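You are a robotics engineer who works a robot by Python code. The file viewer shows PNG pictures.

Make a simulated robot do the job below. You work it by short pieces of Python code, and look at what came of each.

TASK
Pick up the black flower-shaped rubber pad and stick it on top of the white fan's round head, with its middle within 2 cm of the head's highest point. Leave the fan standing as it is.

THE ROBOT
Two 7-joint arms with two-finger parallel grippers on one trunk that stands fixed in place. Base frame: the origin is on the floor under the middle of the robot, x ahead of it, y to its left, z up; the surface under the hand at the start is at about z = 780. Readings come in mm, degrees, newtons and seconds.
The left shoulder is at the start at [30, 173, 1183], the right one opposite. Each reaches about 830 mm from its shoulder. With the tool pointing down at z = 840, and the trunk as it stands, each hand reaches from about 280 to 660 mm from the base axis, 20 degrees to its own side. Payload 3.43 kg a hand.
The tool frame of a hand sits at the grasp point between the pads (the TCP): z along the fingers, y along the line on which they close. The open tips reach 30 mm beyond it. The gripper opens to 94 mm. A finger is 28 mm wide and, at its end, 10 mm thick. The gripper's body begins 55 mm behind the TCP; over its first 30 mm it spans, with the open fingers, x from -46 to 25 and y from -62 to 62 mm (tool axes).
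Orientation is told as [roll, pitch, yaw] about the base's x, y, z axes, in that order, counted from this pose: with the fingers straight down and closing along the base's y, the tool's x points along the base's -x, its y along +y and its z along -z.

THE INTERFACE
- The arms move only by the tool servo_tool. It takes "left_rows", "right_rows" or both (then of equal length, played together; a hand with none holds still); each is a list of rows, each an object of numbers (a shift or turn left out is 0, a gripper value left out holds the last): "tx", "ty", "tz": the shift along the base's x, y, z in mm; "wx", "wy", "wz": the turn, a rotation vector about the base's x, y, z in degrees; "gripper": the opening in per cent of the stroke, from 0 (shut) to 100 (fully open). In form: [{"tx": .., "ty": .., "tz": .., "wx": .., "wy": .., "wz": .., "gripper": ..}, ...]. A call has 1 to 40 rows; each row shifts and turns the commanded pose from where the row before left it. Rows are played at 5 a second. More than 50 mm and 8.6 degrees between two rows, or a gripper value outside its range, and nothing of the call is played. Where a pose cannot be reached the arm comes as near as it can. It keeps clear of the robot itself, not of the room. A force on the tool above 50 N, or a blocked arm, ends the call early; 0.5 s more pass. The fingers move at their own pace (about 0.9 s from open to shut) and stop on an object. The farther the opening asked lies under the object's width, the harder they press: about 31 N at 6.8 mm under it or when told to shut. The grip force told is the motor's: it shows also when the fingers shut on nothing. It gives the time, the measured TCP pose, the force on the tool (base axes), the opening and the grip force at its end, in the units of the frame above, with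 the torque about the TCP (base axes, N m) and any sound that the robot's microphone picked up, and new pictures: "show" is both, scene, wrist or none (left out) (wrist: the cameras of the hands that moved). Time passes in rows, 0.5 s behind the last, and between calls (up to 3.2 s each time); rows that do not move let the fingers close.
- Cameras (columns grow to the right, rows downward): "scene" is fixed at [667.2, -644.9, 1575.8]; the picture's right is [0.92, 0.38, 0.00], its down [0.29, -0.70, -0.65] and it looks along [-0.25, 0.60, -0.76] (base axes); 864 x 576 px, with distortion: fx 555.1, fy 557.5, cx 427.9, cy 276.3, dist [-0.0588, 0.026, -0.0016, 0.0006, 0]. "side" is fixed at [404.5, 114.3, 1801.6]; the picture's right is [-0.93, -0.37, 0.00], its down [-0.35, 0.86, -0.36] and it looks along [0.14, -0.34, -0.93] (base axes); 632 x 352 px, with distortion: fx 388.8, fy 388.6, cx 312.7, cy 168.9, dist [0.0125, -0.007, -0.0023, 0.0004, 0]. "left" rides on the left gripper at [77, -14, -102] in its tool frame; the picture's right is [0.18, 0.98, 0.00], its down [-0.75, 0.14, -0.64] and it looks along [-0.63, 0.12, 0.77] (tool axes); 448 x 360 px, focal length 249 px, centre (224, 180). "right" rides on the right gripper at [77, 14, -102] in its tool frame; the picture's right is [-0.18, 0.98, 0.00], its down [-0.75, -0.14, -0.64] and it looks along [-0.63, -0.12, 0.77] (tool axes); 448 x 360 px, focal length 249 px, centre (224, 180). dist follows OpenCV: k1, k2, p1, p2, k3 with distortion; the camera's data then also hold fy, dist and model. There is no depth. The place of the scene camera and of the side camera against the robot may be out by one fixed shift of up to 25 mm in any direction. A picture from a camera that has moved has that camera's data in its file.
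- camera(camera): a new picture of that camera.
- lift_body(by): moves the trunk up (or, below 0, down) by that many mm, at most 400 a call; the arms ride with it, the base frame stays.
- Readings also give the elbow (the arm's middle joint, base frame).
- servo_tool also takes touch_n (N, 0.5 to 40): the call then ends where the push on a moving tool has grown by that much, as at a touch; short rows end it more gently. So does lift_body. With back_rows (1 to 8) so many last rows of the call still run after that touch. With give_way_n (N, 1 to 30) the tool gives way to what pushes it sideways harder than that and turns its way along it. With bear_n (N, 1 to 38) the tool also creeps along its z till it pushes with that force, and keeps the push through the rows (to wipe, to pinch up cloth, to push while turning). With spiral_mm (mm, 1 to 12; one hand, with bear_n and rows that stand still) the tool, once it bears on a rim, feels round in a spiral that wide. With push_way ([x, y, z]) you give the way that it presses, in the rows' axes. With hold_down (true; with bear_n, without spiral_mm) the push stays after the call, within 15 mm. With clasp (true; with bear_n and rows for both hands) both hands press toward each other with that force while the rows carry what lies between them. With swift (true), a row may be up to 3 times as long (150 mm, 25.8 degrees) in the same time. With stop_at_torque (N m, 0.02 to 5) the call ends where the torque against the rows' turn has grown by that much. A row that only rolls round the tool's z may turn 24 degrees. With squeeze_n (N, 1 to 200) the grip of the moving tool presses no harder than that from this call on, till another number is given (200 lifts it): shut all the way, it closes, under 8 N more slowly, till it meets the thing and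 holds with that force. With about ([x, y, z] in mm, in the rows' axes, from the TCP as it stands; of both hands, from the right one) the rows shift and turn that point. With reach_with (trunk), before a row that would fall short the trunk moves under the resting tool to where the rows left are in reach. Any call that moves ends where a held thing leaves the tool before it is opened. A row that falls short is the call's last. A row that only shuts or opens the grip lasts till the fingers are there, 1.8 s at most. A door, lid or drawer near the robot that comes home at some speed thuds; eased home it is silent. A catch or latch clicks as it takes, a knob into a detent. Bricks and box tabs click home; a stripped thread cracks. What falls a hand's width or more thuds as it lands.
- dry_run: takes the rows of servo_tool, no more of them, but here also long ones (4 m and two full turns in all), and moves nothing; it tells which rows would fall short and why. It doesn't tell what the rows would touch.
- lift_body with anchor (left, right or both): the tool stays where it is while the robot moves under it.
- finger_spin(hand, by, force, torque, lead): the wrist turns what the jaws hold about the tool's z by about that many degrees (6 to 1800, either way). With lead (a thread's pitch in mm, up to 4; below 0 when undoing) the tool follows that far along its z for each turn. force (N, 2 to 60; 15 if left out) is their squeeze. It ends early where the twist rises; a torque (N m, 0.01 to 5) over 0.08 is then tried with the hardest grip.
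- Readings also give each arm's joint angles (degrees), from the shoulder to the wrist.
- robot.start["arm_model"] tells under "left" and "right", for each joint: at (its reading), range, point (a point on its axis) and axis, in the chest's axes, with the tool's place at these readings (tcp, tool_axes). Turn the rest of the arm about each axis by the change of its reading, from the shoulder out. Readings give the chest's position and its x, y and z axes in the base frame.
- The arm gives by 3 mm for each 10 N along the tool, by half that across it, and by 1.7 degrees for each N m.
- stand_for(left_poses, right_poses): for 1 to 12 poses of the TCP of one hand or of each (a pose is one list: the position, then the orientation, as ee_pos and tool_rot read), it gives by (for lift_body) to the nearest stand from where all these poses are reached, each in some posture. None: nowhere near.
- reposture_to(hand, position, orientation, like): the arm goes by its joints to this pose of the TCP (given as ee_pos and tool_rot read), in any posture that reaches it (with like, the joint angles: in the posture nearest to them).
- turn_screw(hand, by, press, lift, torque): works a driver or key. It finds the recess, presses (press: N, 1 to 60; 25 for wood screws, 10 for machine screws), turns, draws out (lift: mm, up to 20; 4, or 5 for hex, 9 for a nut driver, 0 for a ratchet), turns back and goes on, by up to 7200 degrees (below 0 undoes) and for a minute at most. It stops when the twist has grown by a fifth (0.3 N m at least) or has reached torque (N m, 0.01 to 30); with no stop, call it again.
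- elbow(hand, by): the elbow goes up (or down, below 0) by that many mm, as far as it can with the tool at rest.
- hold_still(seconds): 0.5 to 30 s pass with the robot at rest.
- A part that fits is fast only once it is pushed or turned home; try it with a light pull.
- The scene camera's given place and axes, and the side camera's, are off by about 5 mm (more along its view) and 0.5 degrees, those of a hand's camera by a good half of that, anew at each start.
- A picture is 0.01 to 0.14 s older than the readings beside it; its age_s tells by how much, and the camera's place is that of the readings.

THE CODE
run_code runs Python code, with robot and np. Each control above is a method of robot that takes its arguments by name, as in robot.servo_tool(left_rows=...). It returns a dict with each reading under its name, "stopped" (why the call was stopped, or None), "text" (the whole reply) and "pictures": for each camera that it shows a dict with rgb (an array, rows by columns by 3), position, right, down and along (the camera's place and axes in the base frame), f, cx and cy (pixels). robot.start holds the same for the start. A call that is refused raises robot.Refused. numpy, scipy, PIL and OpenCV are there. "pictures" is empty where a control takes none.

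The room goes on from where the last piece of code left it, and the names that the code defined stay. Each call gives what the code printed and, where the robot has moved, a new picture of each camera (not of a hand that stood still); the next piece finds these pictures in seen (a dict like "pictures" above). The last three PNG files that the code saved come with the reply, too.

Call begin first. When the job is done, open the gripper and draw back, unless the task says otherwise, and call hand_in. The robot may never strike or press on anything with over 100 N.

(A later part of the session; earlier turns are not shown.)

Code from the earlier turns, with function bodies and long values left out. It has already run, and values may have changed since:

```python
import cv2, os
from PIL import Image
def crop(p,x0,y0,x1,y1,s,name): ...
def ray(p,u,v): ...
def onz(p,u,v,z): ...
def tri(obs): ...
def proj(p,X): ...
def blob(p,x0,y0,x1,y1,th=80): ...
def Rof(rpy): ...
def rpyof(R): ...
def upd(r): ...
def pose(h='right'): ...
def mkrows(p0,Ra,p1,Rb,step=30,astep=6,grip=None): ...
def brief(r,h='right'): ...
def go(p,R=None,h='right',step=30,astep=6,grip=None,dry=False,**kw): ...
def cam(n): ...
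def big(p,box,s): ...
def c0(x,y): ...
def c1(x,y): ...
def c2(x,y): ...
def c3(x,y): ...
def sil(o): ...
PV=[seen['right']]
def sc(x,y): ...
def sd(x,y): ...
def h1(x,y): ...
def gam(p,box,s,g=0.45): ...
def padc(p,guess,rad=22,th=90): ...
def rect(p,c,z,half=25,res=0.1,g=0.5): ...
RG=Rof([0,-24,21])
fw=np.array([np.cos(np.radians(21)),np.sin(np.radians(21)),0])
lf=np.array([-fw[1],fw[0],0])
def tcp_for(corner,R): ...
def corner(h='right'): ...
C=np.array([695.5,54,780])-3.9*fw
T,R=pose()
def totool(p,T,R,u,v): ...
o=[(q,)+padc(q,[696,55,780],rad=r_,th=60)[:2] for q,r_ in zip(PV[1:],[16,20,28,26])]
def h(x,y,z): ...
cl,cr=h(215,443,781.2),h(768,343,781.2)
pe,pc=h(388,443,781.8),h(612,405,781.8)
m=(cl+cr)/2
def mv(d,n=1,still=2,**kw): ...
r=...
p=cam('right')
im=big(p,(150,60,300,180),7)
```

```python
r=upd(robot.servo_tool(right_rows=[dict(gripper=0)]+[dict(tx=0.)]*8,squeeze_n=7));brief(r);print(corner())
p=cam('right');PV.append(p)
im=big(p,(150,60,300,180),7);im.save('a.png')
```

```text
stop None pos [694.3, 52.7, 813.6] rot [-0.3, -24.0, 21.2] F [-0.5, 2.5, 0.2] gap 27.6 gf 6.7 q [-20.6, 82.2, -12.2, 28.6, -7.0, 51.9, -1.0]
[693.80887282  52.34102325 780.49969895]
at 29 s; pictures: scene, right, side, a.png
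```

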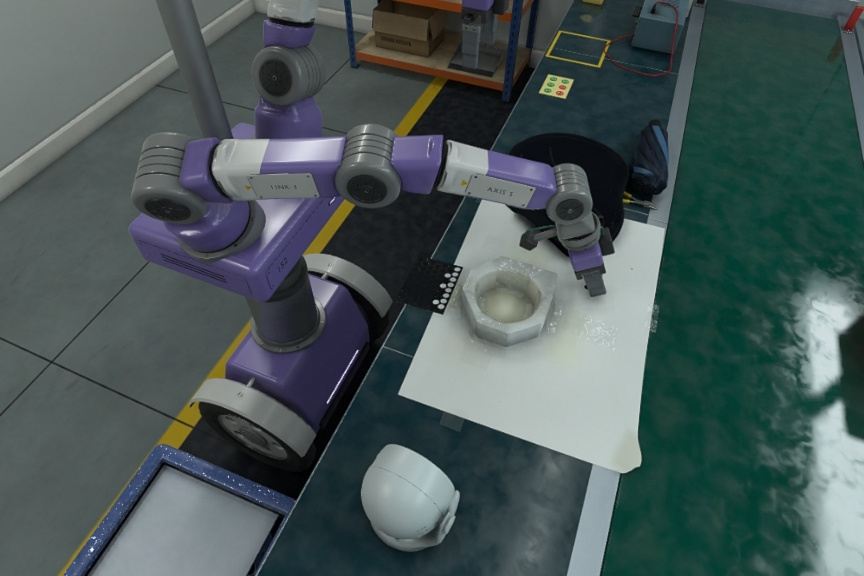

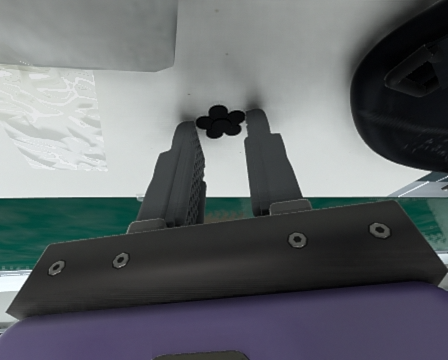

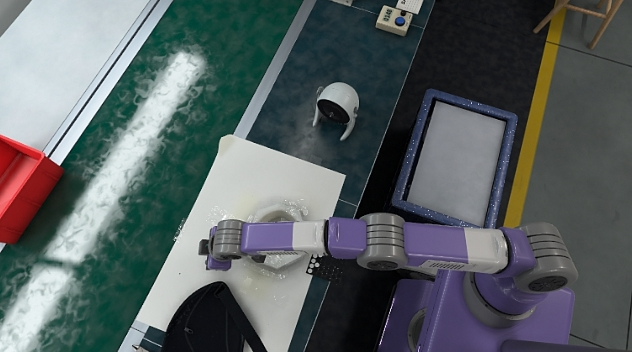

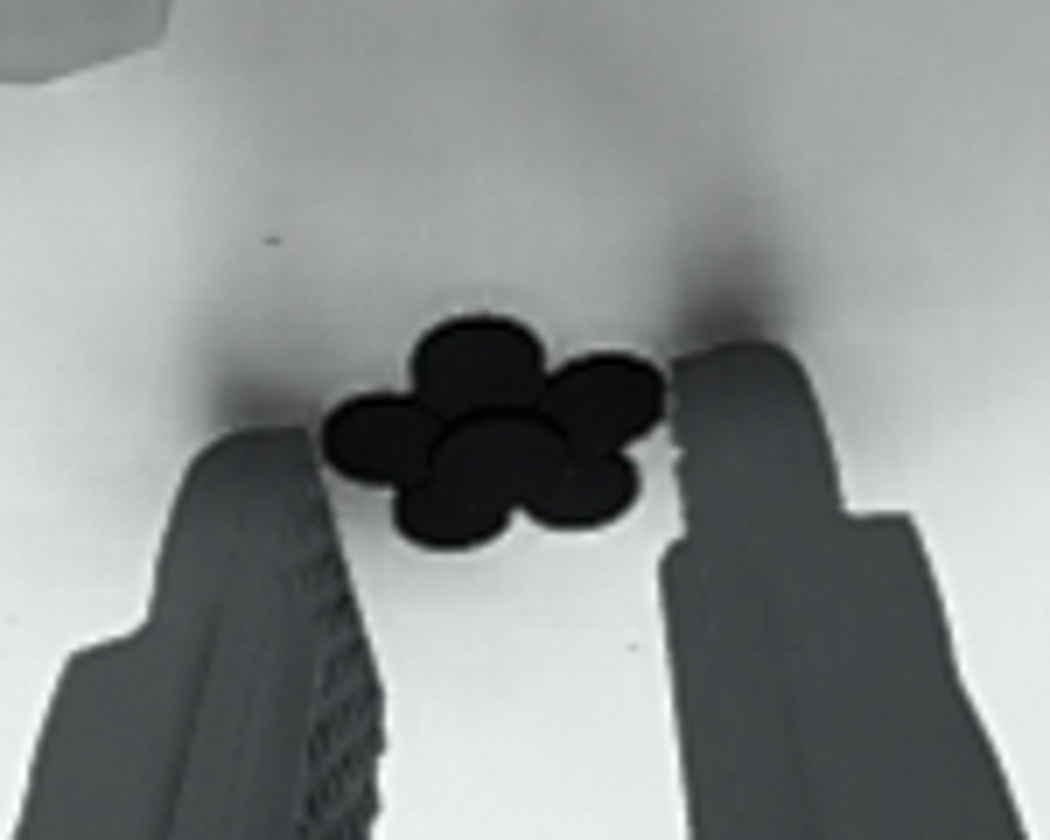

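```python
r=mv([0,0,8],n=8,still=2)
p=cam('right');PV.append(p)
im=big(p,(150,60,300,180),7);im.save('a.png')
```

```text
stop stopped in row 4 (right hand): the held thing left the tool; the commanded pose is now the measured one pos [694.8, 51.6, 815.8] rot [-0.3, -24.0, 21.2] F [0.2, -0.3, -0.6] gap 19.7 gf 0.1 q [-20.4, 82.4, -12.2, 27.6, -6.9, 52.7, -1.2]
  corner [694.3  51.2 782.7]
at 30 s; pictures: scene, right, side, a.png
```

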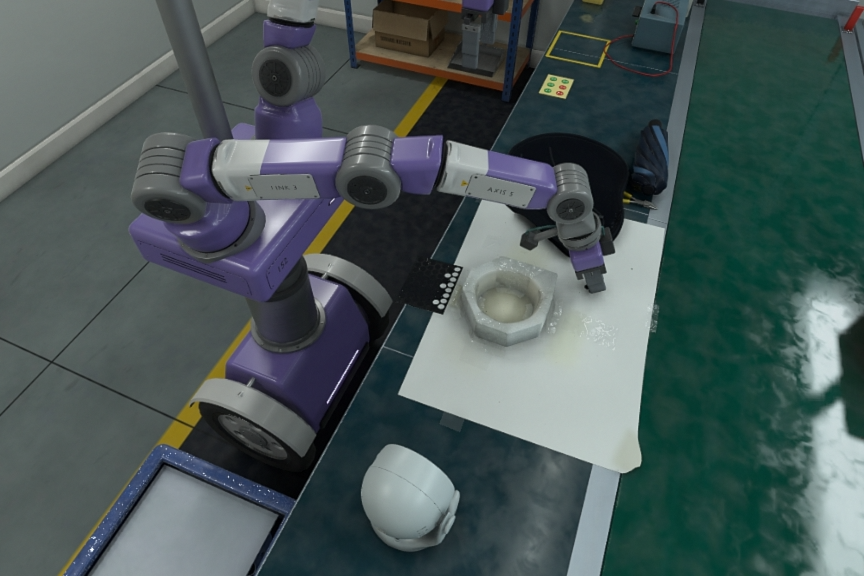

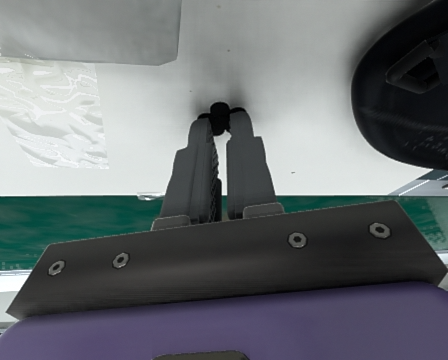

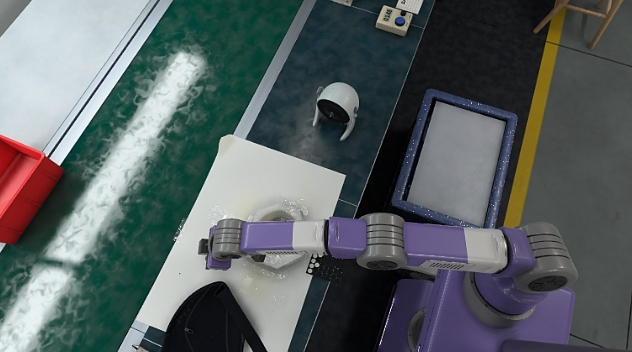

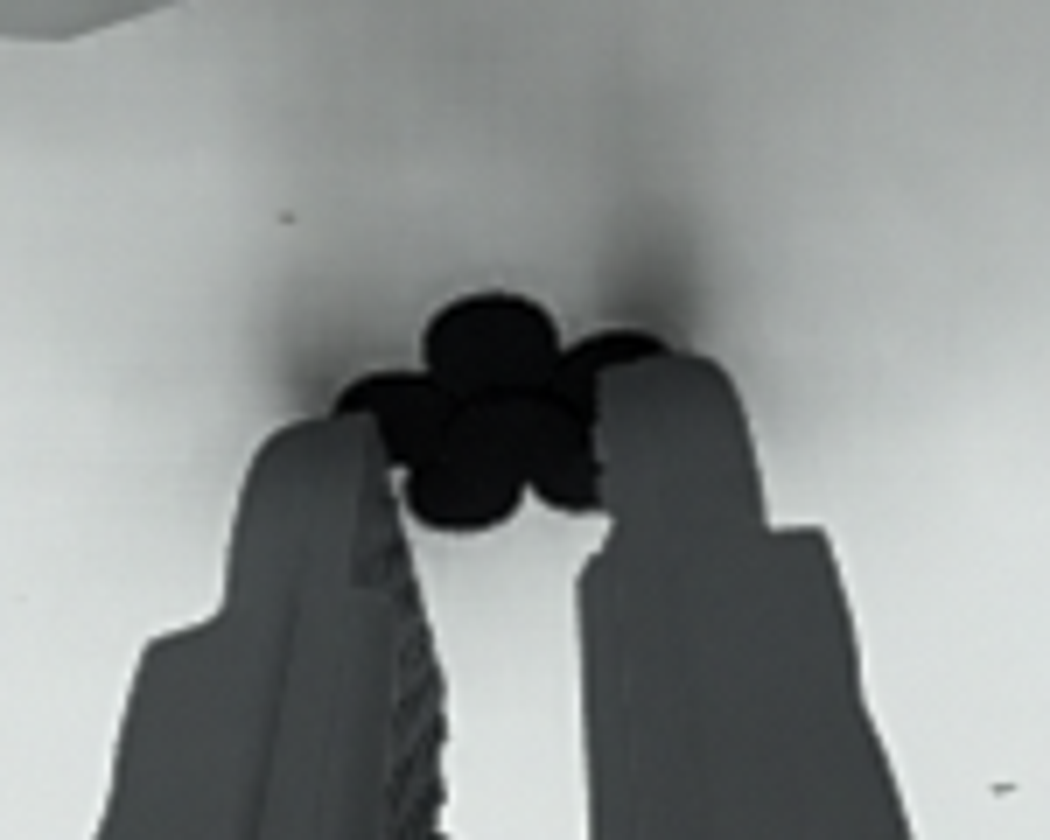

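```python
r=upd(robot.hold_still(seconds=0.6));print(r['text'])
p=cam('right');big(p,(150,60,300,180),7).save('a.png')
r=upd(robot.servo_tool(right_rows=[dict(gripper=45)]+[dict(tx=0.)]*3));brief(r)
p=cam('right');PV.append(p);gam(p,(180,85,260,150),13).save('b.png')
```

```text
clock: 31.1
left_ee_pos: [365.1, 334.1, 1052.9]
left_tool_rot: [0.0, 0.0, -0.1]
left_wrist_force: [-0.5, 0.2, -0.3]
left_mean force: [0.02, -0.15, -0.35]
left_wrist_torque: [0.0, 0.0, -0.01]
left_finger_gap: 93.9
left_grip_force: 0.0
left_joint angles: [4.1, 1.0, -6.3, 99.3, -20.2, 76.7, -6.2]
left_elbow: [71.7, 288.8, 1295.0]
right_ee_pos: [695.1, 51.0, 815.9]
right_tool_rot: [-0.1, -24.0, 21.3]
right_wrist_force: [-0.8, 1.8, 2.3]
right_mean force: [-0.89, 1.19, 1.69]
right_wrist_torque: [0.03, 0.03, 0.01]
right_finger_gap: 0.0
right_grip_force: 9.4
right_joint angles: [-20.5, 82.1, -12.0, 28.2, -6.9, 52.4, -1.2]
right_elbow: [337.9, -77.0, 1042.4]
trunk travel left (down, up): [-111.0, 299.0]
chest position: [-0.4, 1.0, 993.3]
chest axes: [[1.0, 0.0, 0.0003], [0.0, 1.0, -0.0001], [-0.0003, 0.0001, 1.0]]
stop None pos [695.0, 52.1, 817.1] rot [-0.2, -24.0, 21.3] F [-0.2, 0.1, -0.2] gap 42.3 gf 0.0 q [-20.5, 81.8, -12.1, 28.9, -6.9, 51.9, -1.2]
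at 32 s; pictures: scene, right, side, a.png, b.png
```

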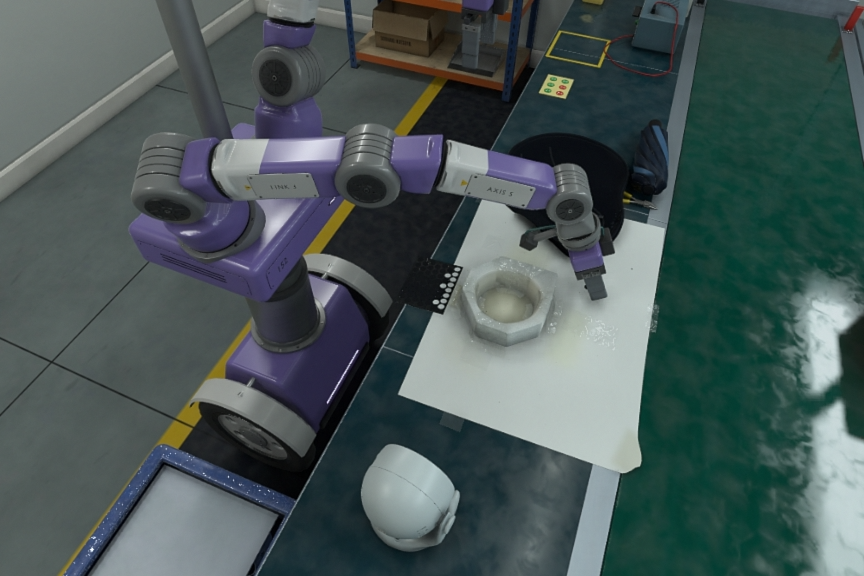

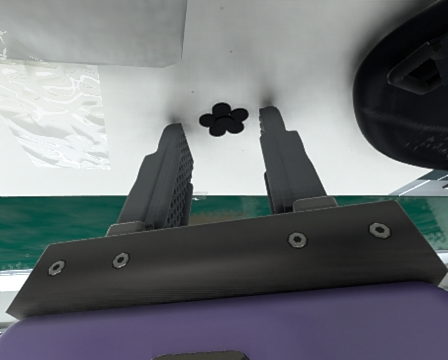

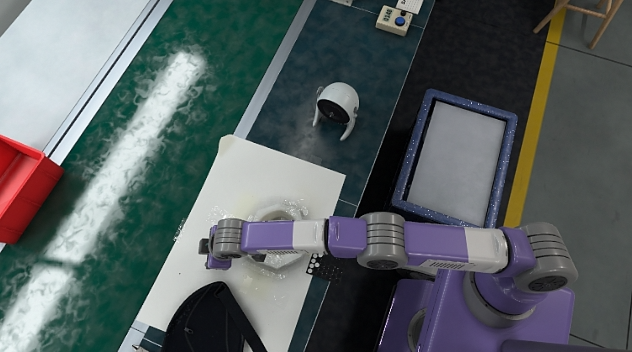

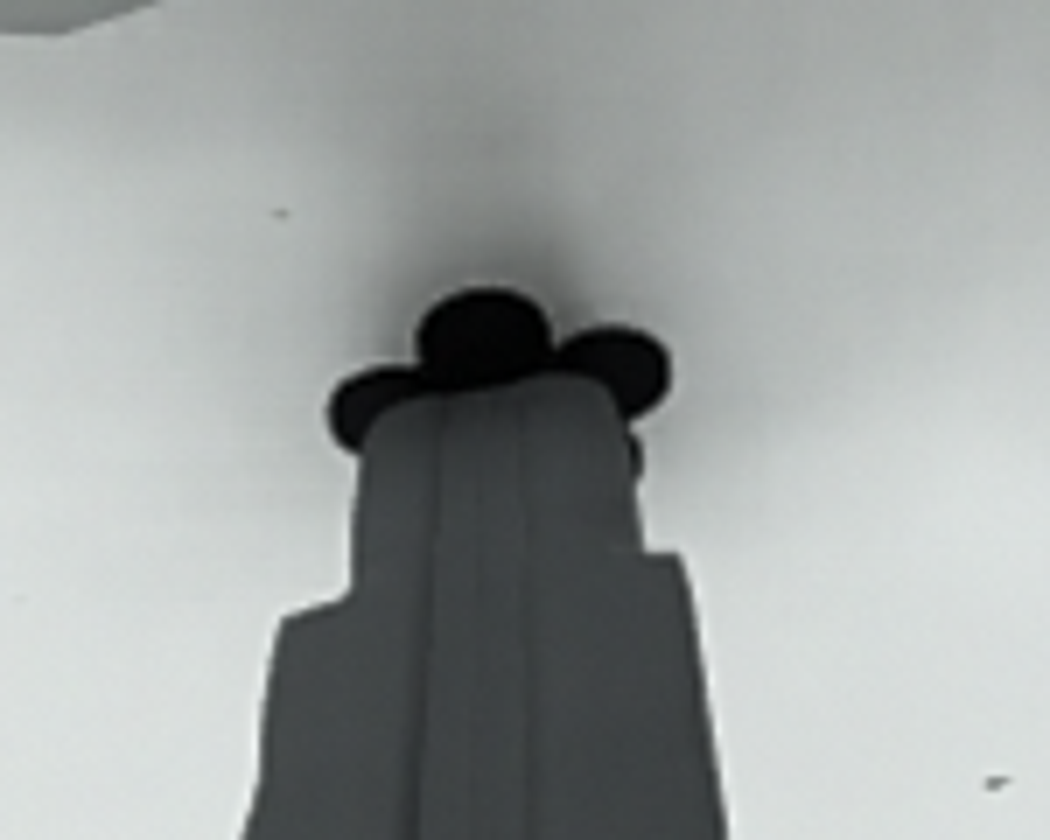

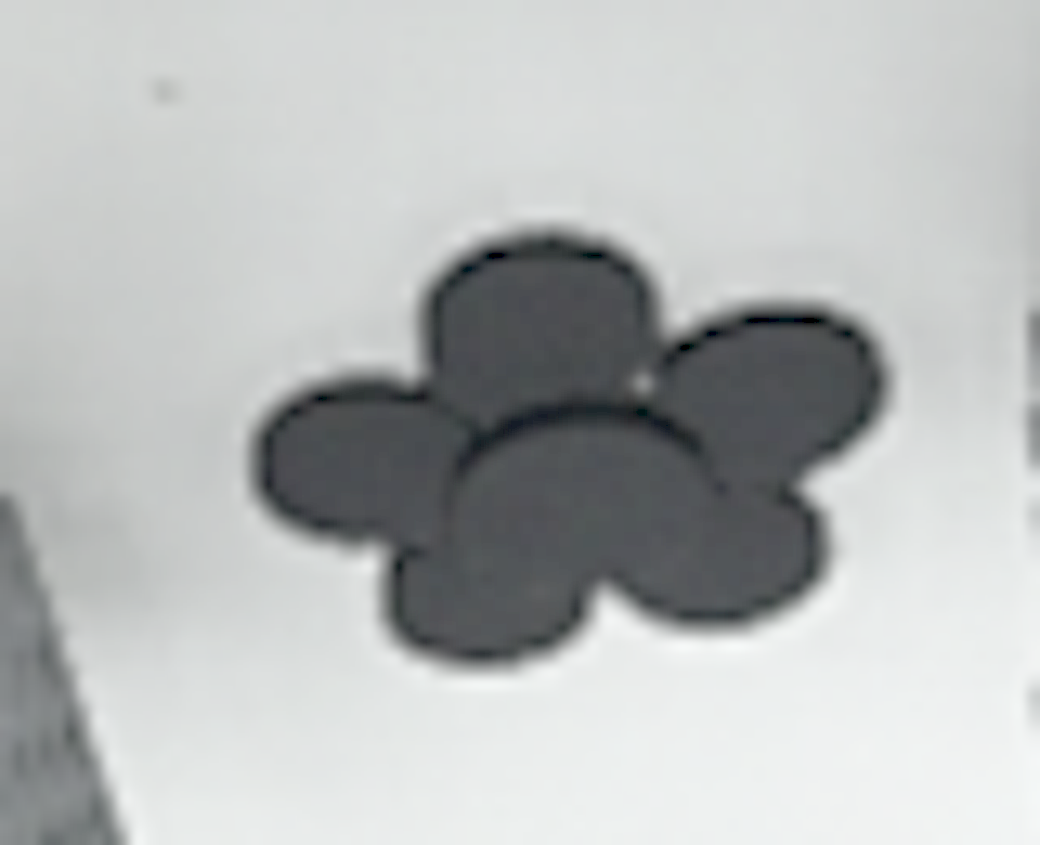

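```python
print(len(PV))
Image.fromarray(np.vstack([np.hstack([rect(PV[i],[690,54],780.5,half=35,res=0.14) for i in (4,5,6)]),np.hstack([rect(PV[i],[690,54],780.5,half=35,res=0.14) for i in (7,8,9)])])).save('a.png')
def speck(p):
    u,v=proj(p,[671,40,780.5])[0]
    return u,v
for i in (4,5,6,7,9):
    p=PV[i]; g=p['rgb'].astype(float).mean(2)
    u,v=proj(p,[695,54,781])[0]
    m=(g<35).astype(np.uint8); n,l,st,ce=cv2.connectedComponentsWithStats(m); k=l[int(v),int(u)]
    c=onz(p,*ce[k],780.5)
    # speck up-left
    x0,y0=int(u)-42,int(v)-40; w=g[y0:y0+22,x0:x0+22]; w=cv2.GaussianBlur(w,(0,0),3)-w; j=np.unravel_index(w.argmax(),w.shape)
    ww=np.clip(w[j[0]-2:j[0]+3,j[1]-2:j[1]+3],0,None); yy,xx=np.mgrid[-2:3,-2:3]
    s=onz(p,x0+j[1]+(ww*xx).sum()/ww.sum(),y0+j[0]+(ww*yy).sum()/ww.sum(),780.5)
    print(i,st[k][4],c.round(1),s.round(1),(c-s).round(1))
```

```text
10
4 993 [694.5  53.6 780.5] [675.8  33.6 780.5] [18.7 20.   0. ]
5 961 [692.7  52.2 780.5] [674.2  32.4 780.5] [18.6 19.9  0. ]
6 997 [693.4  53.4 780.5] [674.8  33.4 780.5] [18.6 20.   0. ]
7 1010 [695.1  54.5 780.5] [676.1  34.4 780.5] [19.  20.1  0. ]
9 991 [694.1  52.7 780.5] [675.5  32.9 780.5] [18.7 19.9  0. ]
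at 32 s; pictures: a.png
```

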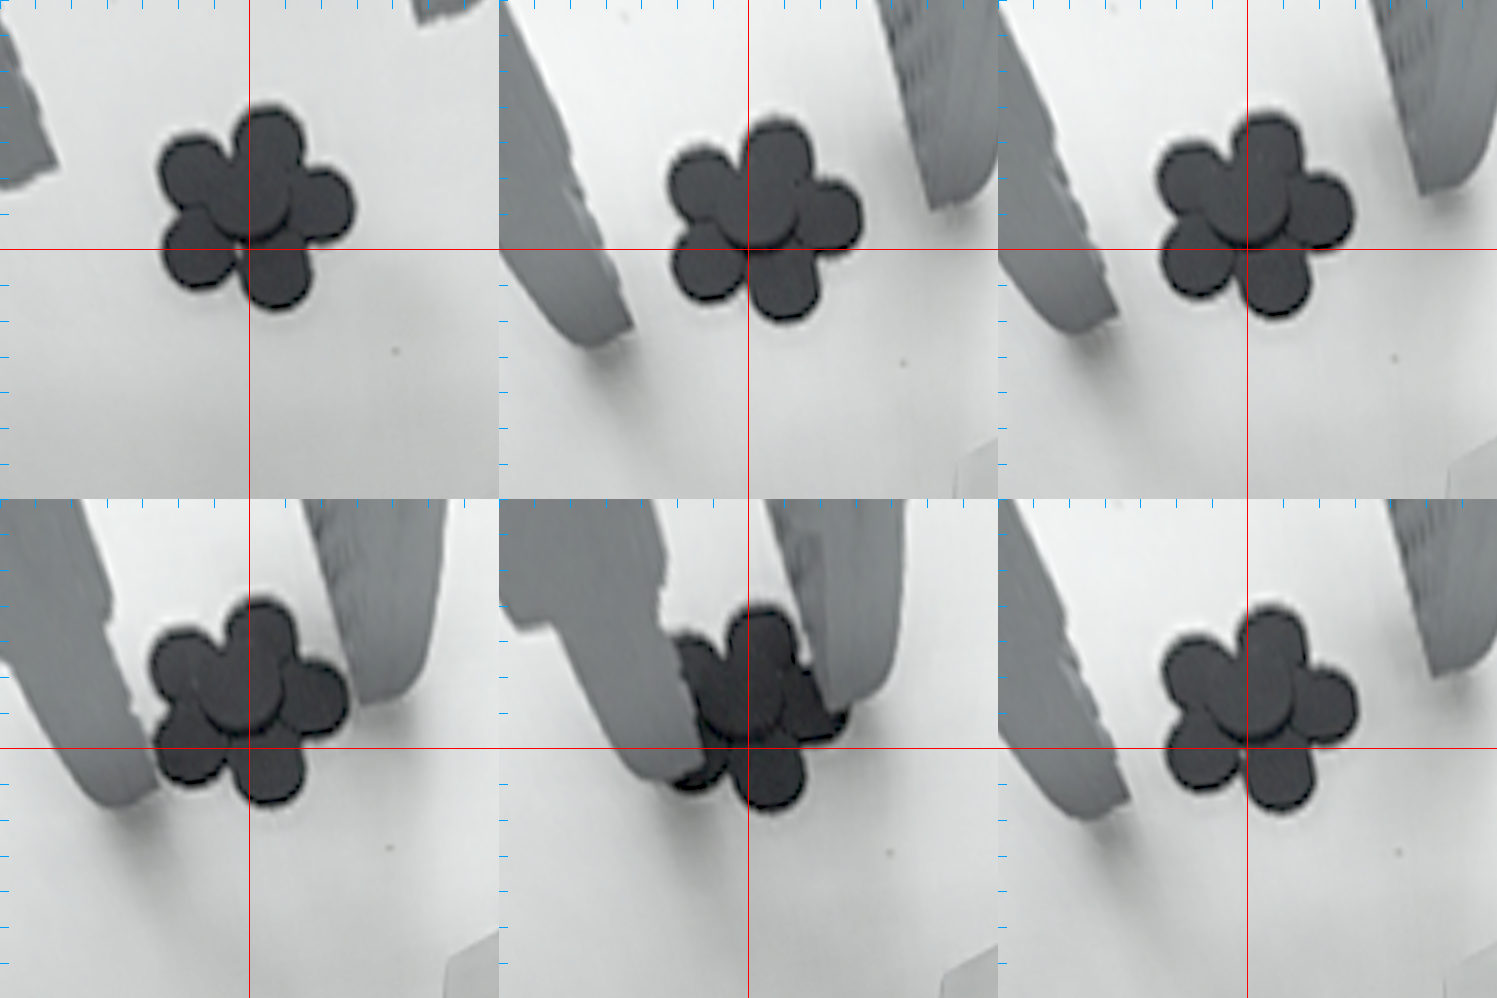

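```python
def rel(p):
    g=p['rgb'].astype(float).mean(2)
    m=(g[80:170,170:270]<30).astype(np.uint8); n,l,st,ce=cv2.connectedComponentsWithStats(m); k=1+st[1:,4].argmax()
    u,v=ce[k]+[170,80]
    c=onz(p,u,v,780.5)
    f=(onz(p,180.2,122.8,780.5)+onz(p,259.2,108.4,780.5))/2
    return st[k][4],c.round(1),round((c-f)@fw,1),round((c-f)@lf,1)
r=mv(fw*0.8+lf*0.6,still=2)
r=mv([0,0,-6],n=12,still=0,touch_n=2)
r=mv([0,0,-0.6],still=4);print(r['right_mean force'])
p=cam('right');print(rel(p),rel(PV[6]));big(p,(150,60,300,180),7).save('a.png')
```

```text
stop None pos [695.1, 51.5, 814.5] rot [-0.2, -24.0, 21.3] F [-0.1, -0.1, -0.2] gap 42.3 gf 0.0 q [-20.5, 82.5, -12.1, 27.6, -6.9, 52.6, -1.2]
  corner [694.6  51.2 781.4]
stop stopped in row 7 (right hand): the force on the tool changed by as much as was asked; the commanded pose now lies on the row's line, as far along as the tool got pos [694.2, 52.0, 814.2] rot [-0.2, -24.0, 21.3] F [-0.5, 0.7, 1.2] gap 42.3 gf 0.1 q [-20.4, 82.6, -12.1, 27.6, -6.9, 52.4, -1.2]
  corner [693.7  51.7 781.1]
stop None pos [694.2, 51.7, 814.1] rot [0.0, -24.1, 21.3] F [-0.5, 2.4, 1.4] gap 42.6 gf 0.8 q [-20.3, 82.5, -12.0, 27.8, -6.8, 52.3, -1.3]
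  corner [693.7  51.5 781. ]
[-0.83, 1.38, 1.78]
(np.int32(1000), array([694.9,  53.8, 780.5]), np.float64(4.8), np.float64(1.1)) (np.int32(991), array([693.4,  53.4, 780.5]), np.float64(4.7), np.float64(0.8))
at 36 s; pictures: scene, side, a.png
```

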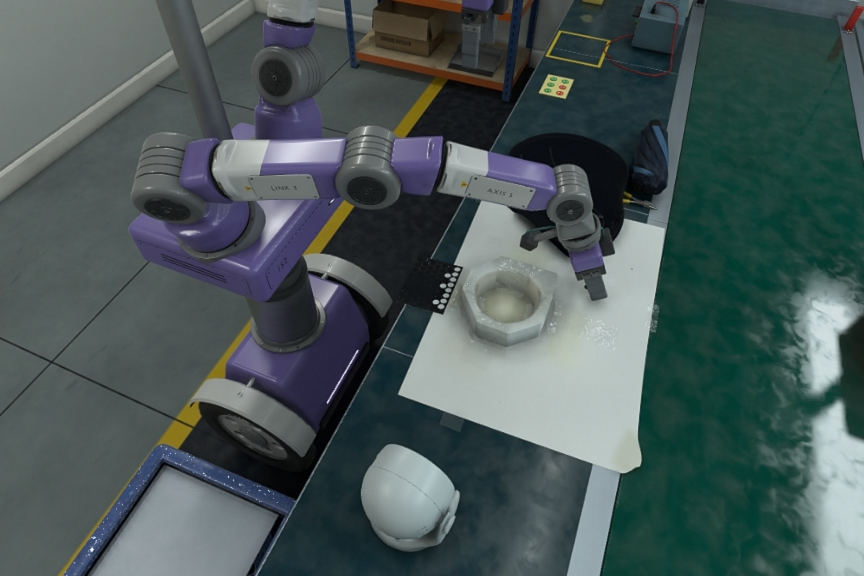

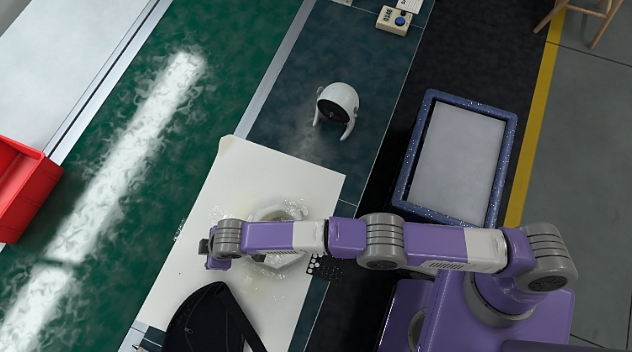

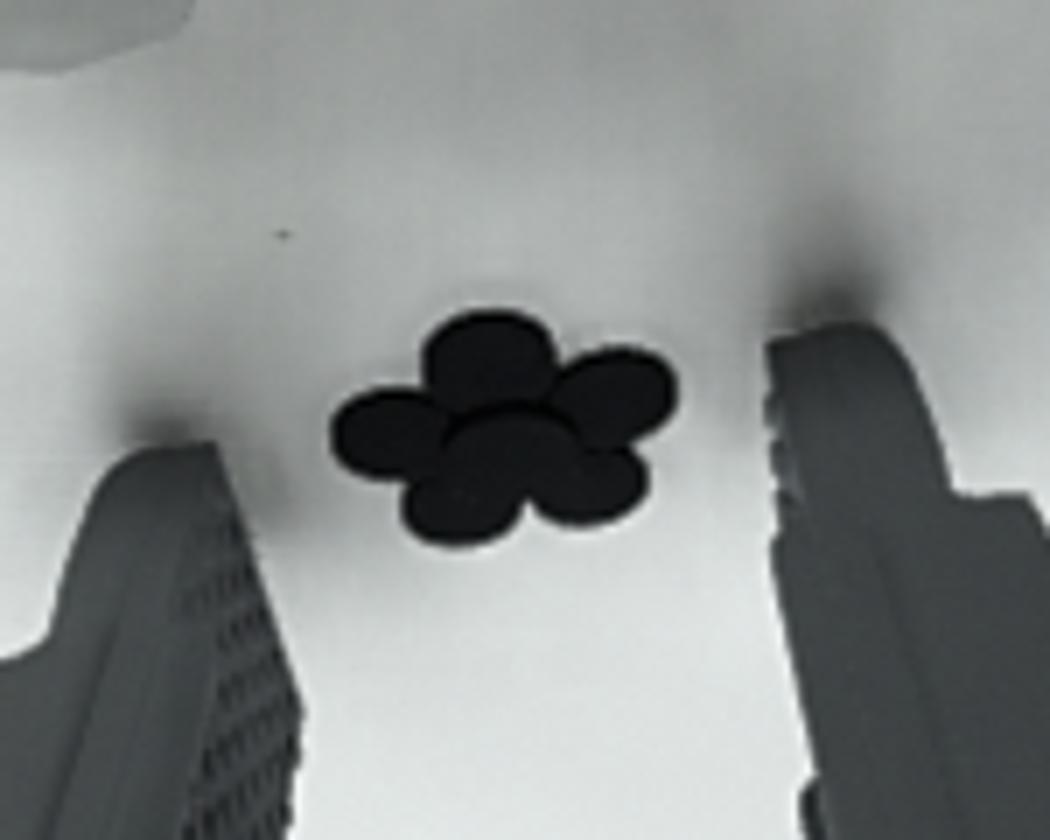

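```python
def still(n=4,**kw):
    r=upd(robot.servo_tool(right_rows=[dict(tx=0.)]*n,**kw));print('  still: pos',r['right_ee_pos'],'F',r.get('right_mean force'),'T',r['right_wrist_torque'],'gap',r['right_finger_gap'],'gf',r['right_grip_force'],r['stopped']);return r
r=mv(fw*1.0+lf*1.3+[0,0,1.0],still=2)
r=mv([0,0,-1.2],n=2,still=4);print(r['right_mean force'])
p=cam('right');print(rel(p));big(p,(150,60,300,180),7).save('a.png')
r=upd(robot.servo_tool(right_rows=[dict(gripper=0)]+[dict(tx=0.)]*8,squeeze_n=5));brief(r)
r=still()
for s in (8,12):
    r=upd(robot.servo_tool(right_rows=[dict(gripper=0)]+[dict(tx=0.,gripper=0)]*4,squeeze_n=s));r=still()
p=cam('right');big(p,(150,60,300,180),7).save('b.png')
```

```text
stop None pos [696.4, 52.9, 814.7] rot [-0.2, -24.0, 21.3] F [0.3, -0.4, -0.1] gap 42.4 gf 0.0 q [-20.3, 83.7, -12.0, 25.2, -6.9, 53.8, -1.2]
  corner [695.9  52.6 781.6]
stop None pos [694.8, 53.5, 814.0] rot [-0.2, -24.0, 21.3] F [-0.4, -0.1, 0.7] gap 42.4 gf 0.0 q [-20.4, 83.0, -12.1, 26.8, -6.9, 52.8, -1.1]
  corner [694.3  53.2 780.9]
[0.17, 0.22, 0.38]
(np.int32(1014), array([694. ,  53.4, 780.5]), np.float64(4.0), np.float64(-0.3))
stop None pos [695.9, 54.3, 814.0] rot [-0.4, -24.1, 21.5] F [-0.5, -0.8, 0.7] gap 27.6 gf 5.9 q [-20.4, 83.5, -12.2, 25.7, -7.0, 53.4, -1.1]
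  still: pos [695.9, 54.3, 814.0] F [0.06, -0.12, -0.2] T [0.0, 0.02, -0.02] gap 27.6 gf 6.6 None
  still: pos [695.9, 54.3, 814.0] F [-0.04, 0.21, -0.02] T [0.03, 0.0, 0.02] gap 27.6 gf 6.5 None
  still: pos [695.9, 54.3, 814.0] F [0.31, 0.07, 0.02] T [0.01, 0.01, 0.01] gap 27.5 gf 11.4 None
at 46 s; pictures: scene, right, side, a.png, b.png
```

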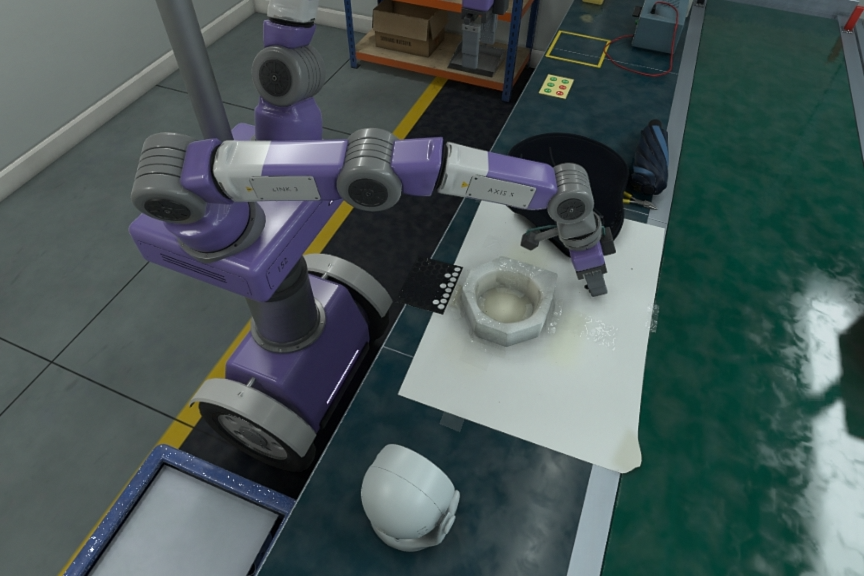

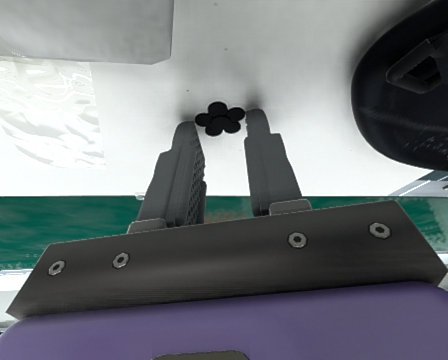

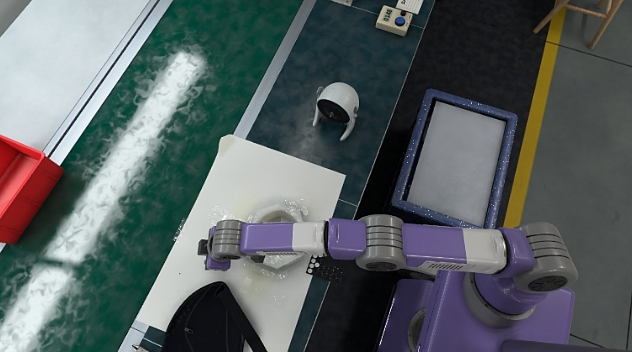

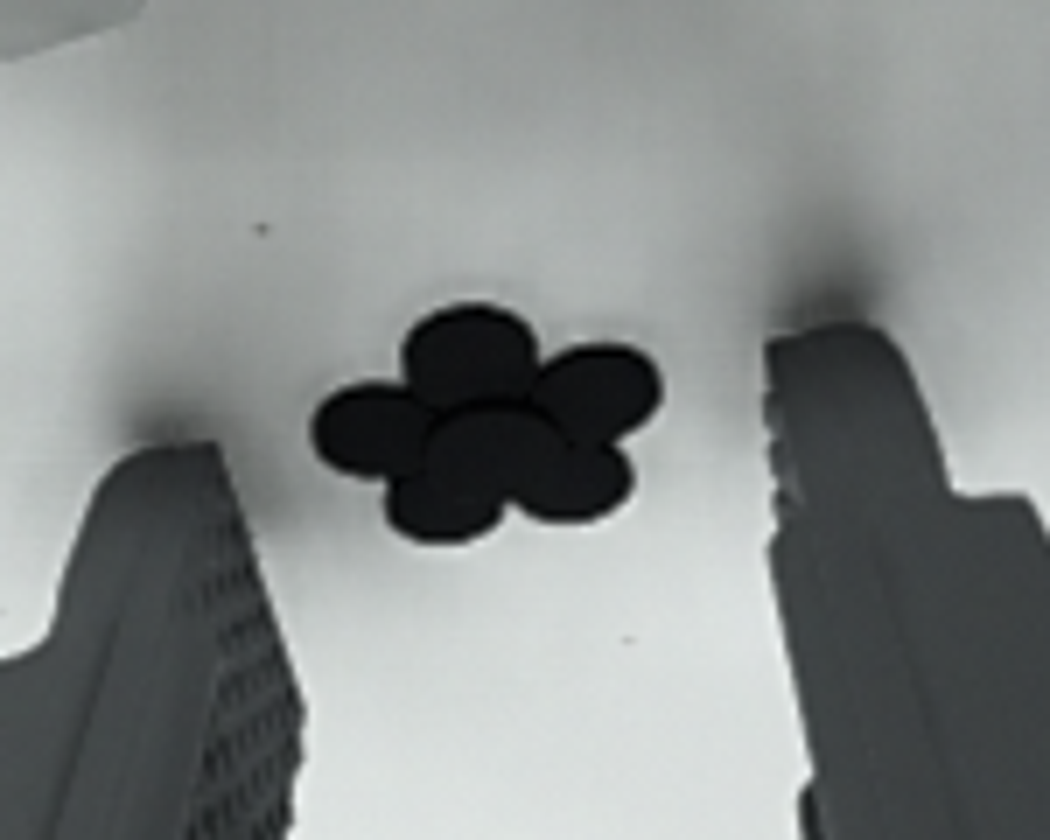

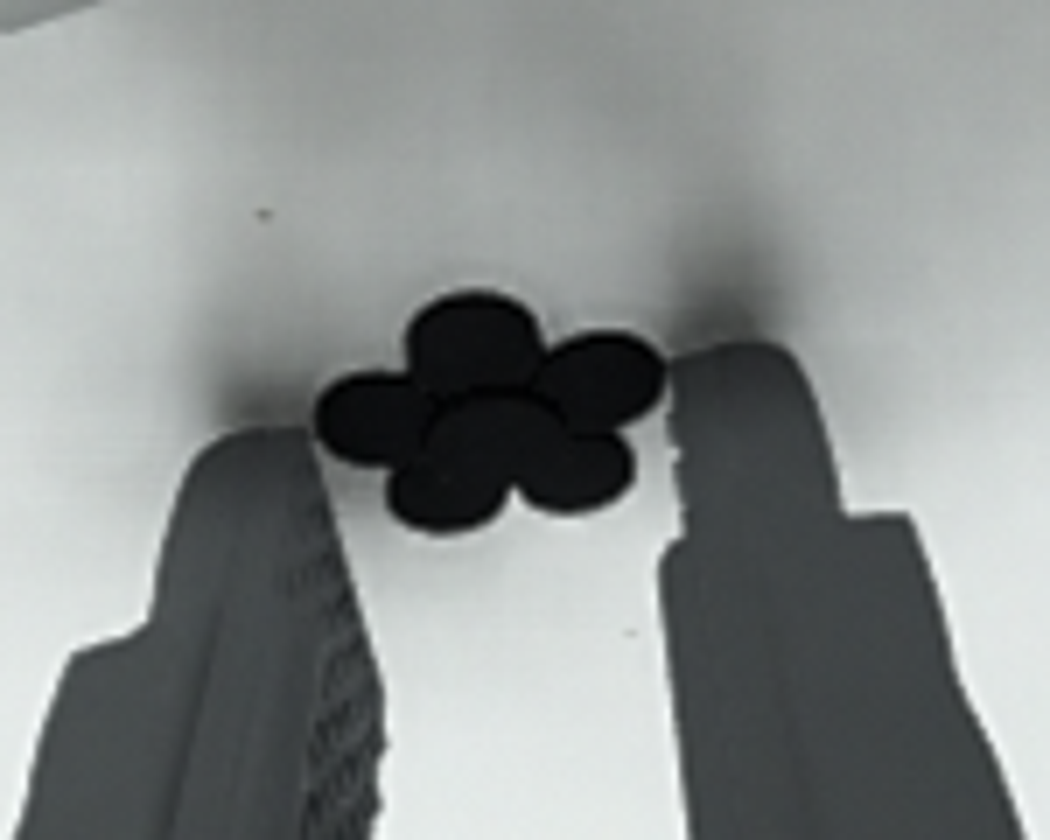

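```python
r=mv([0,0,-0.7],still=1);r=still()
r=upd(robot.servo_tool(right_rows=[dict(gripper=0)]+[dict(tx=0.,gripper=0)]*4,squeeze_n=20));r=still()
for i in range(8):
    r=upd(robot.servo_tool(right_rows=[dict(tz=0.5)]+[dict(tx=0.)]*4))
    print(i,r['right_ee_pos'],r.get('right_mean force'),r['right_wrist_torque'],r['right_finger_gap'],r['right_grip_force'],r['stopped'])
    if r['stopped'] or r['right_finger_gap']<26 or r['right_mean force'][2]<-5: break
p=cam('right');big(p,(150,60,300,180),7).save('b.png')
```

```text
stop None pos [695.9, 54.3, 813.6] rot [-0.4, -24.1, 21.5] F [-0.2, 0.1, 0.7] gap 27.5 gf 11.7 q [-20.4, 83.5, -12.2, 25.8, -7.0, 53.3, -1.1]
  corner [695.5  53.9 780.5]
  still: pos [695.9, 54.3, 813.6] F [0.28, 0.3, 1.44] T [-0.01, 0.02, 0.02] gap 27.5 gf 12.0 None
  still: pos [695.9, 54.3, 813.6] F [0.67, 0.07, 2.56] T [0.02, 0.02, 0.02] gap 27.6 gf 17.8 None
0 [696.1, 53.3, 814.3] [0.93, -0.02, 2.7] [0.04, -0.02, -0.02] 27.5 17.3 None
1 [696.1, 53.3, 814.3] [0.3, -0.23, 0.68] [-0.02, 0.0, 0.01] 27.5 17.7 None
2 [696.1, 53.3, 814.3] [-0.15, -0.07, 0.63] [-0.01, -0.01, -0.01] 27.5 17.6 None
3 [694.7, 53.3, 814.0] [0.09, 0.24, -0.11] [-0.02, -0.02, 0.02] 27.5 17.9 None
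4 [695.0, 52.8, 816.5] [-0.22, 0.13, 0.44] [0.02, 0.0, 0.05] 10.0 2.7 stopped in row 5 (right hand): the held thing left the tool; the commanded pose is now the measured one
at 56 s; pictures: scene, right, side, b.png
```

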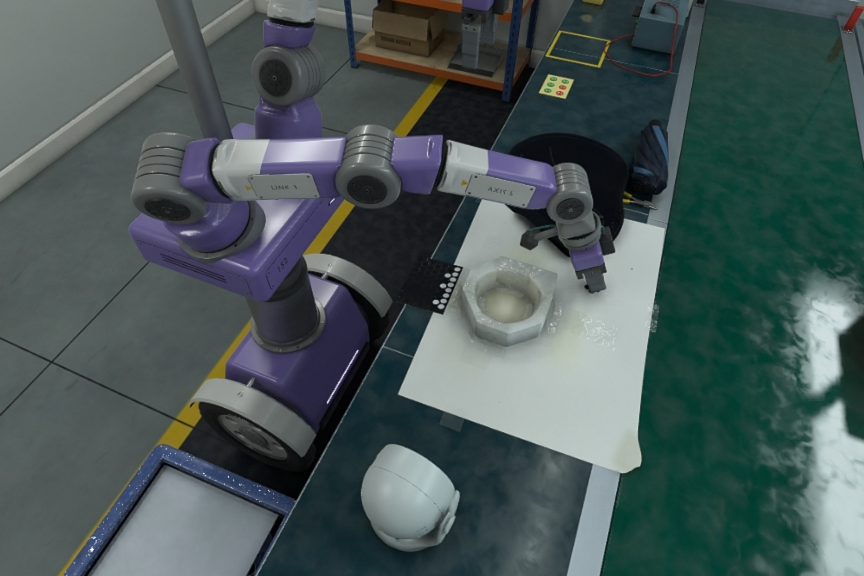

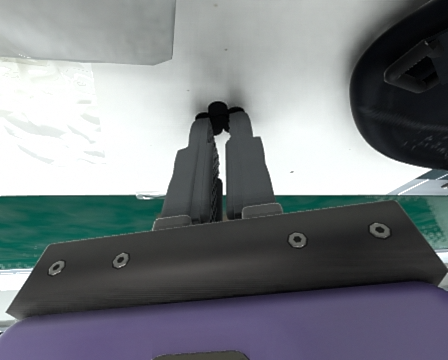

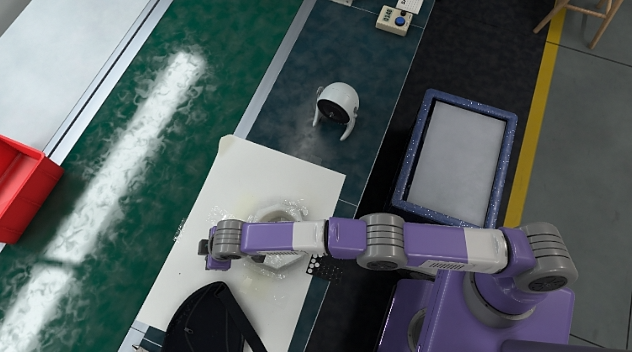

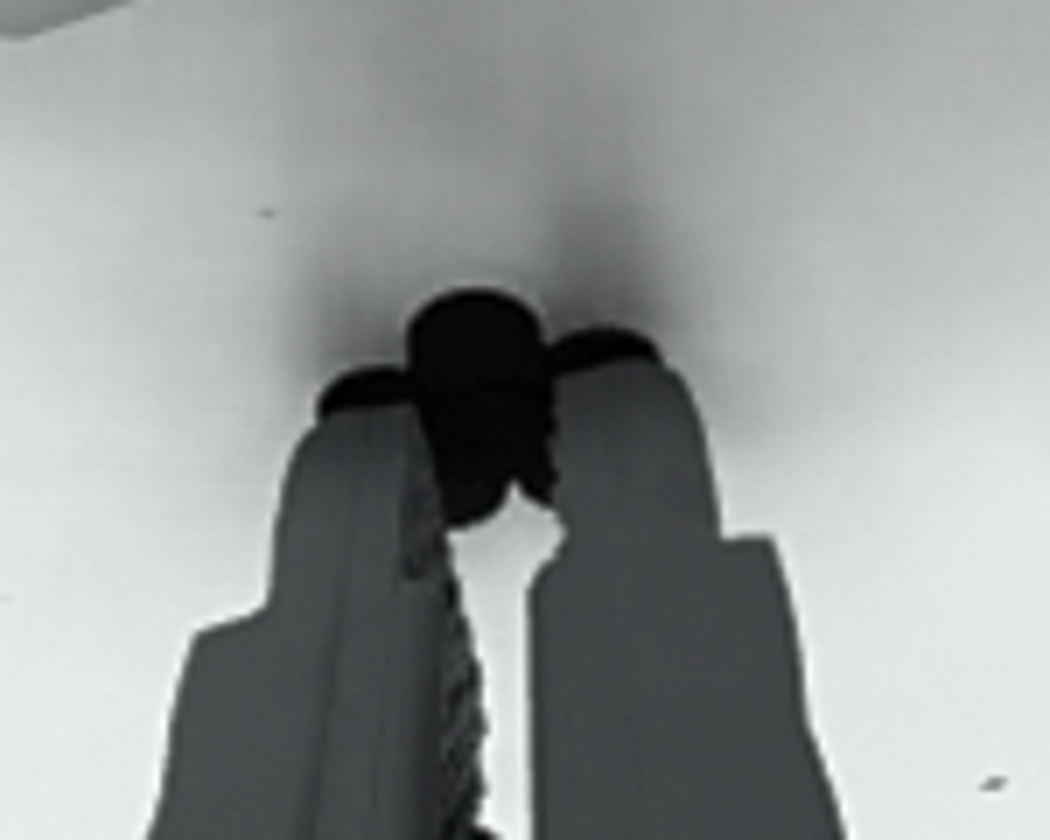

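```python
r=upd(robot.servo_tool(right_rows=[dict(gripper=45,tz=1.5)]+[dict(tx=0.)]*4));brief(r)
r=mv([0,0,-7],n=14,still=0,touch_n=2)
r=mv([0,0,-0.4],still=2);r=still()
p=cam('right');print(rel(p));big(p,(150,60,300,180),7).save('a.png')
```

```text
stop None pos [696.5, 52.8, 815.6] rot [-0.4, -24.2, 21.3] F [0.0, -1.2, -1.1] gap 42.2 gf 0.1 q [-20.5, 82.9, -12.1, 26.6, -7.0, 53.0, -1.1]
stop stopped in row 10 (right hand): the force on the tool changed by as much as was asked; the commanded pose now lies on the row's line, as far along as the tool got pos [696.0, 53.7, 814.5] rot [-0.3, -24.2, 21.3] F [-0.6, -0.6, 0.9] gap 42.2 gf 0.0 q [-20.5, 82.5, -12.1, 28.0, -7.0, 52.1, -1.0]
  corner [695.6  53.4 781.4]
stop None pos [696.0, 53.7, 814.5] rot [-0.4, -24.2, 21.4] F [-0.5, 0.0, 0.4] gap 42.2 gf 0.0 q [-20.6, 82.5, -12.1, 28.0, -7.0, 52.1, -1.0]
  corner [695.6  53.3 781.4]
  still: pos [696.0, 53.7, 814.5] F [-0.04, -0.13, 1.08] T [0.06, -0.02, 0.0] gap 42.2 gf 0.0 None
(np.int32(1004), array([695.6,  53.7, 780.5]), np.float64(4.2), np.float64(0.0))
at 61 s; pictures: scene, right, side, a.png
```

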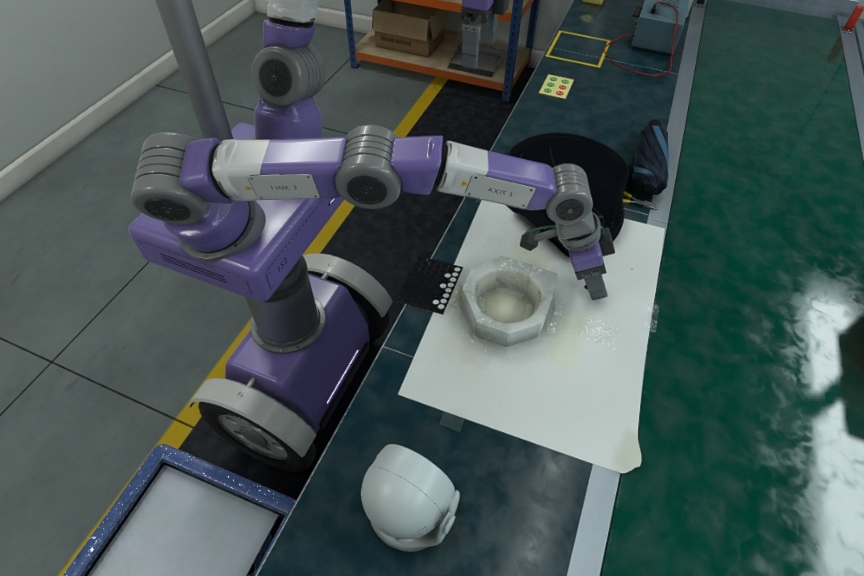

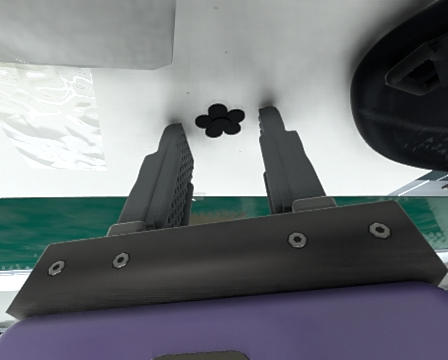

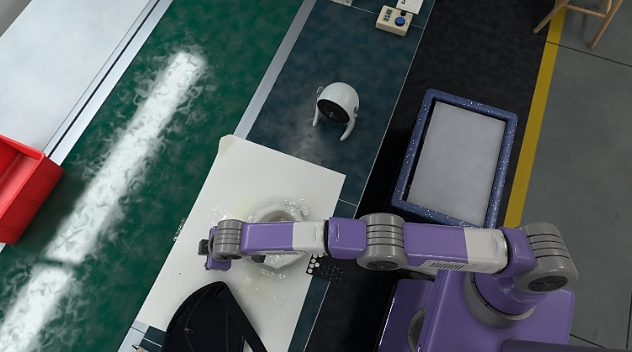

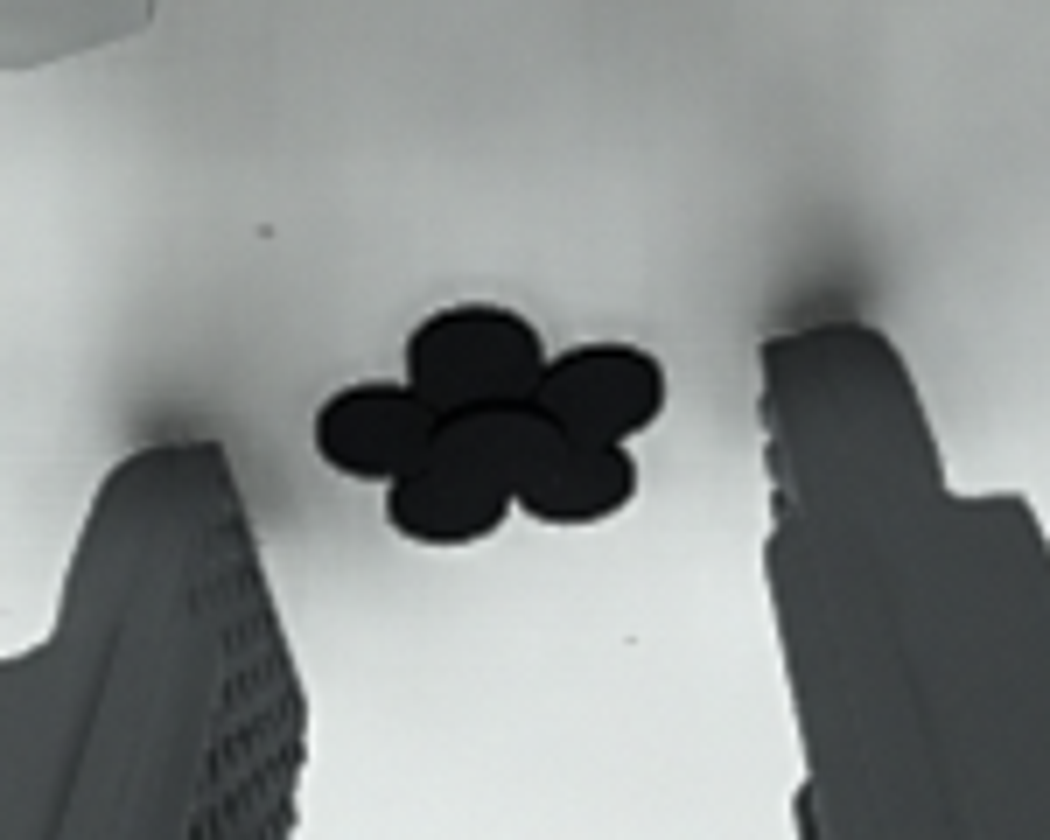

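```python
for i in range(7):
    d=-lf*(4 if i==0 else 1.5)
    r=upd(robot.servo_tool(right_rows=[dict(tx=float(d[0]/2),ty=float(d[1]/2))]*2+[dict(tx=0.)]*3))
    print(i,r['right_ee_pos'],r.get('right_mean force'),r['right_finger_gap'],r['stopped'], rel(cam('right')))
    if np.linalg.norm(r['right_mean force'])>6: break
p=cam('right');big(p,(150,60,300,180),7).save('a.png')
```

```text
0 [696.3, 48.9, 813.3] [-0.34, 2.07, 1.77] 42.4 None (np.int32(996), array([695.4,  54.1, 780.5]), np.float64(5.1), np.float64(3.9))
1 [697.2, 48.6, 814.3] [-0.85, 0.05, 0.99] 41.9 None (np.int32(1025), array([693.4,  52.8, 780.5]), np.float64(4.0), np.float64(6.1))
2 [697.3, 48.7, 814.3] [-0.02, 0.23, 0.39] 41.9 None (np.int32(1019), array([693.5,  52.9, 780.5]), np.float64(3.9), np.float64(6.0))
3 [697.9, 46.4, 814.5] [-0.1, 0.91, -0.12] 42.0 None (np.int32(1037), array([694.9,  54.5, 780.5]), np.float64(3.9), np.float64(7.3))
4 [698.1, 46.1, 814.5] [-0.84, 3.0, 0.22] 42.8 None (np.int32(1035), array([693. ,  54.2, 780.5]), np.float64(3.8), np.float64(7.4))
5 [698.1, 46.0, 813.2] [-1.32, 4.23, -0.03] 42.6 None (np.int32(1037), array([692.9,  54.3, 780.5]), np.float64(3.9), np.float64(7.6))
6 [699.4, 41.8, 814.2] [-0.16, 0.12, 0.05] 42.0 None (np.int32(1030), array([695.5,  49.2, 780.5]), np.float64(4.0), np.float64(7.1))
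at 69 s; pictures: scene, right, side, a.png
```

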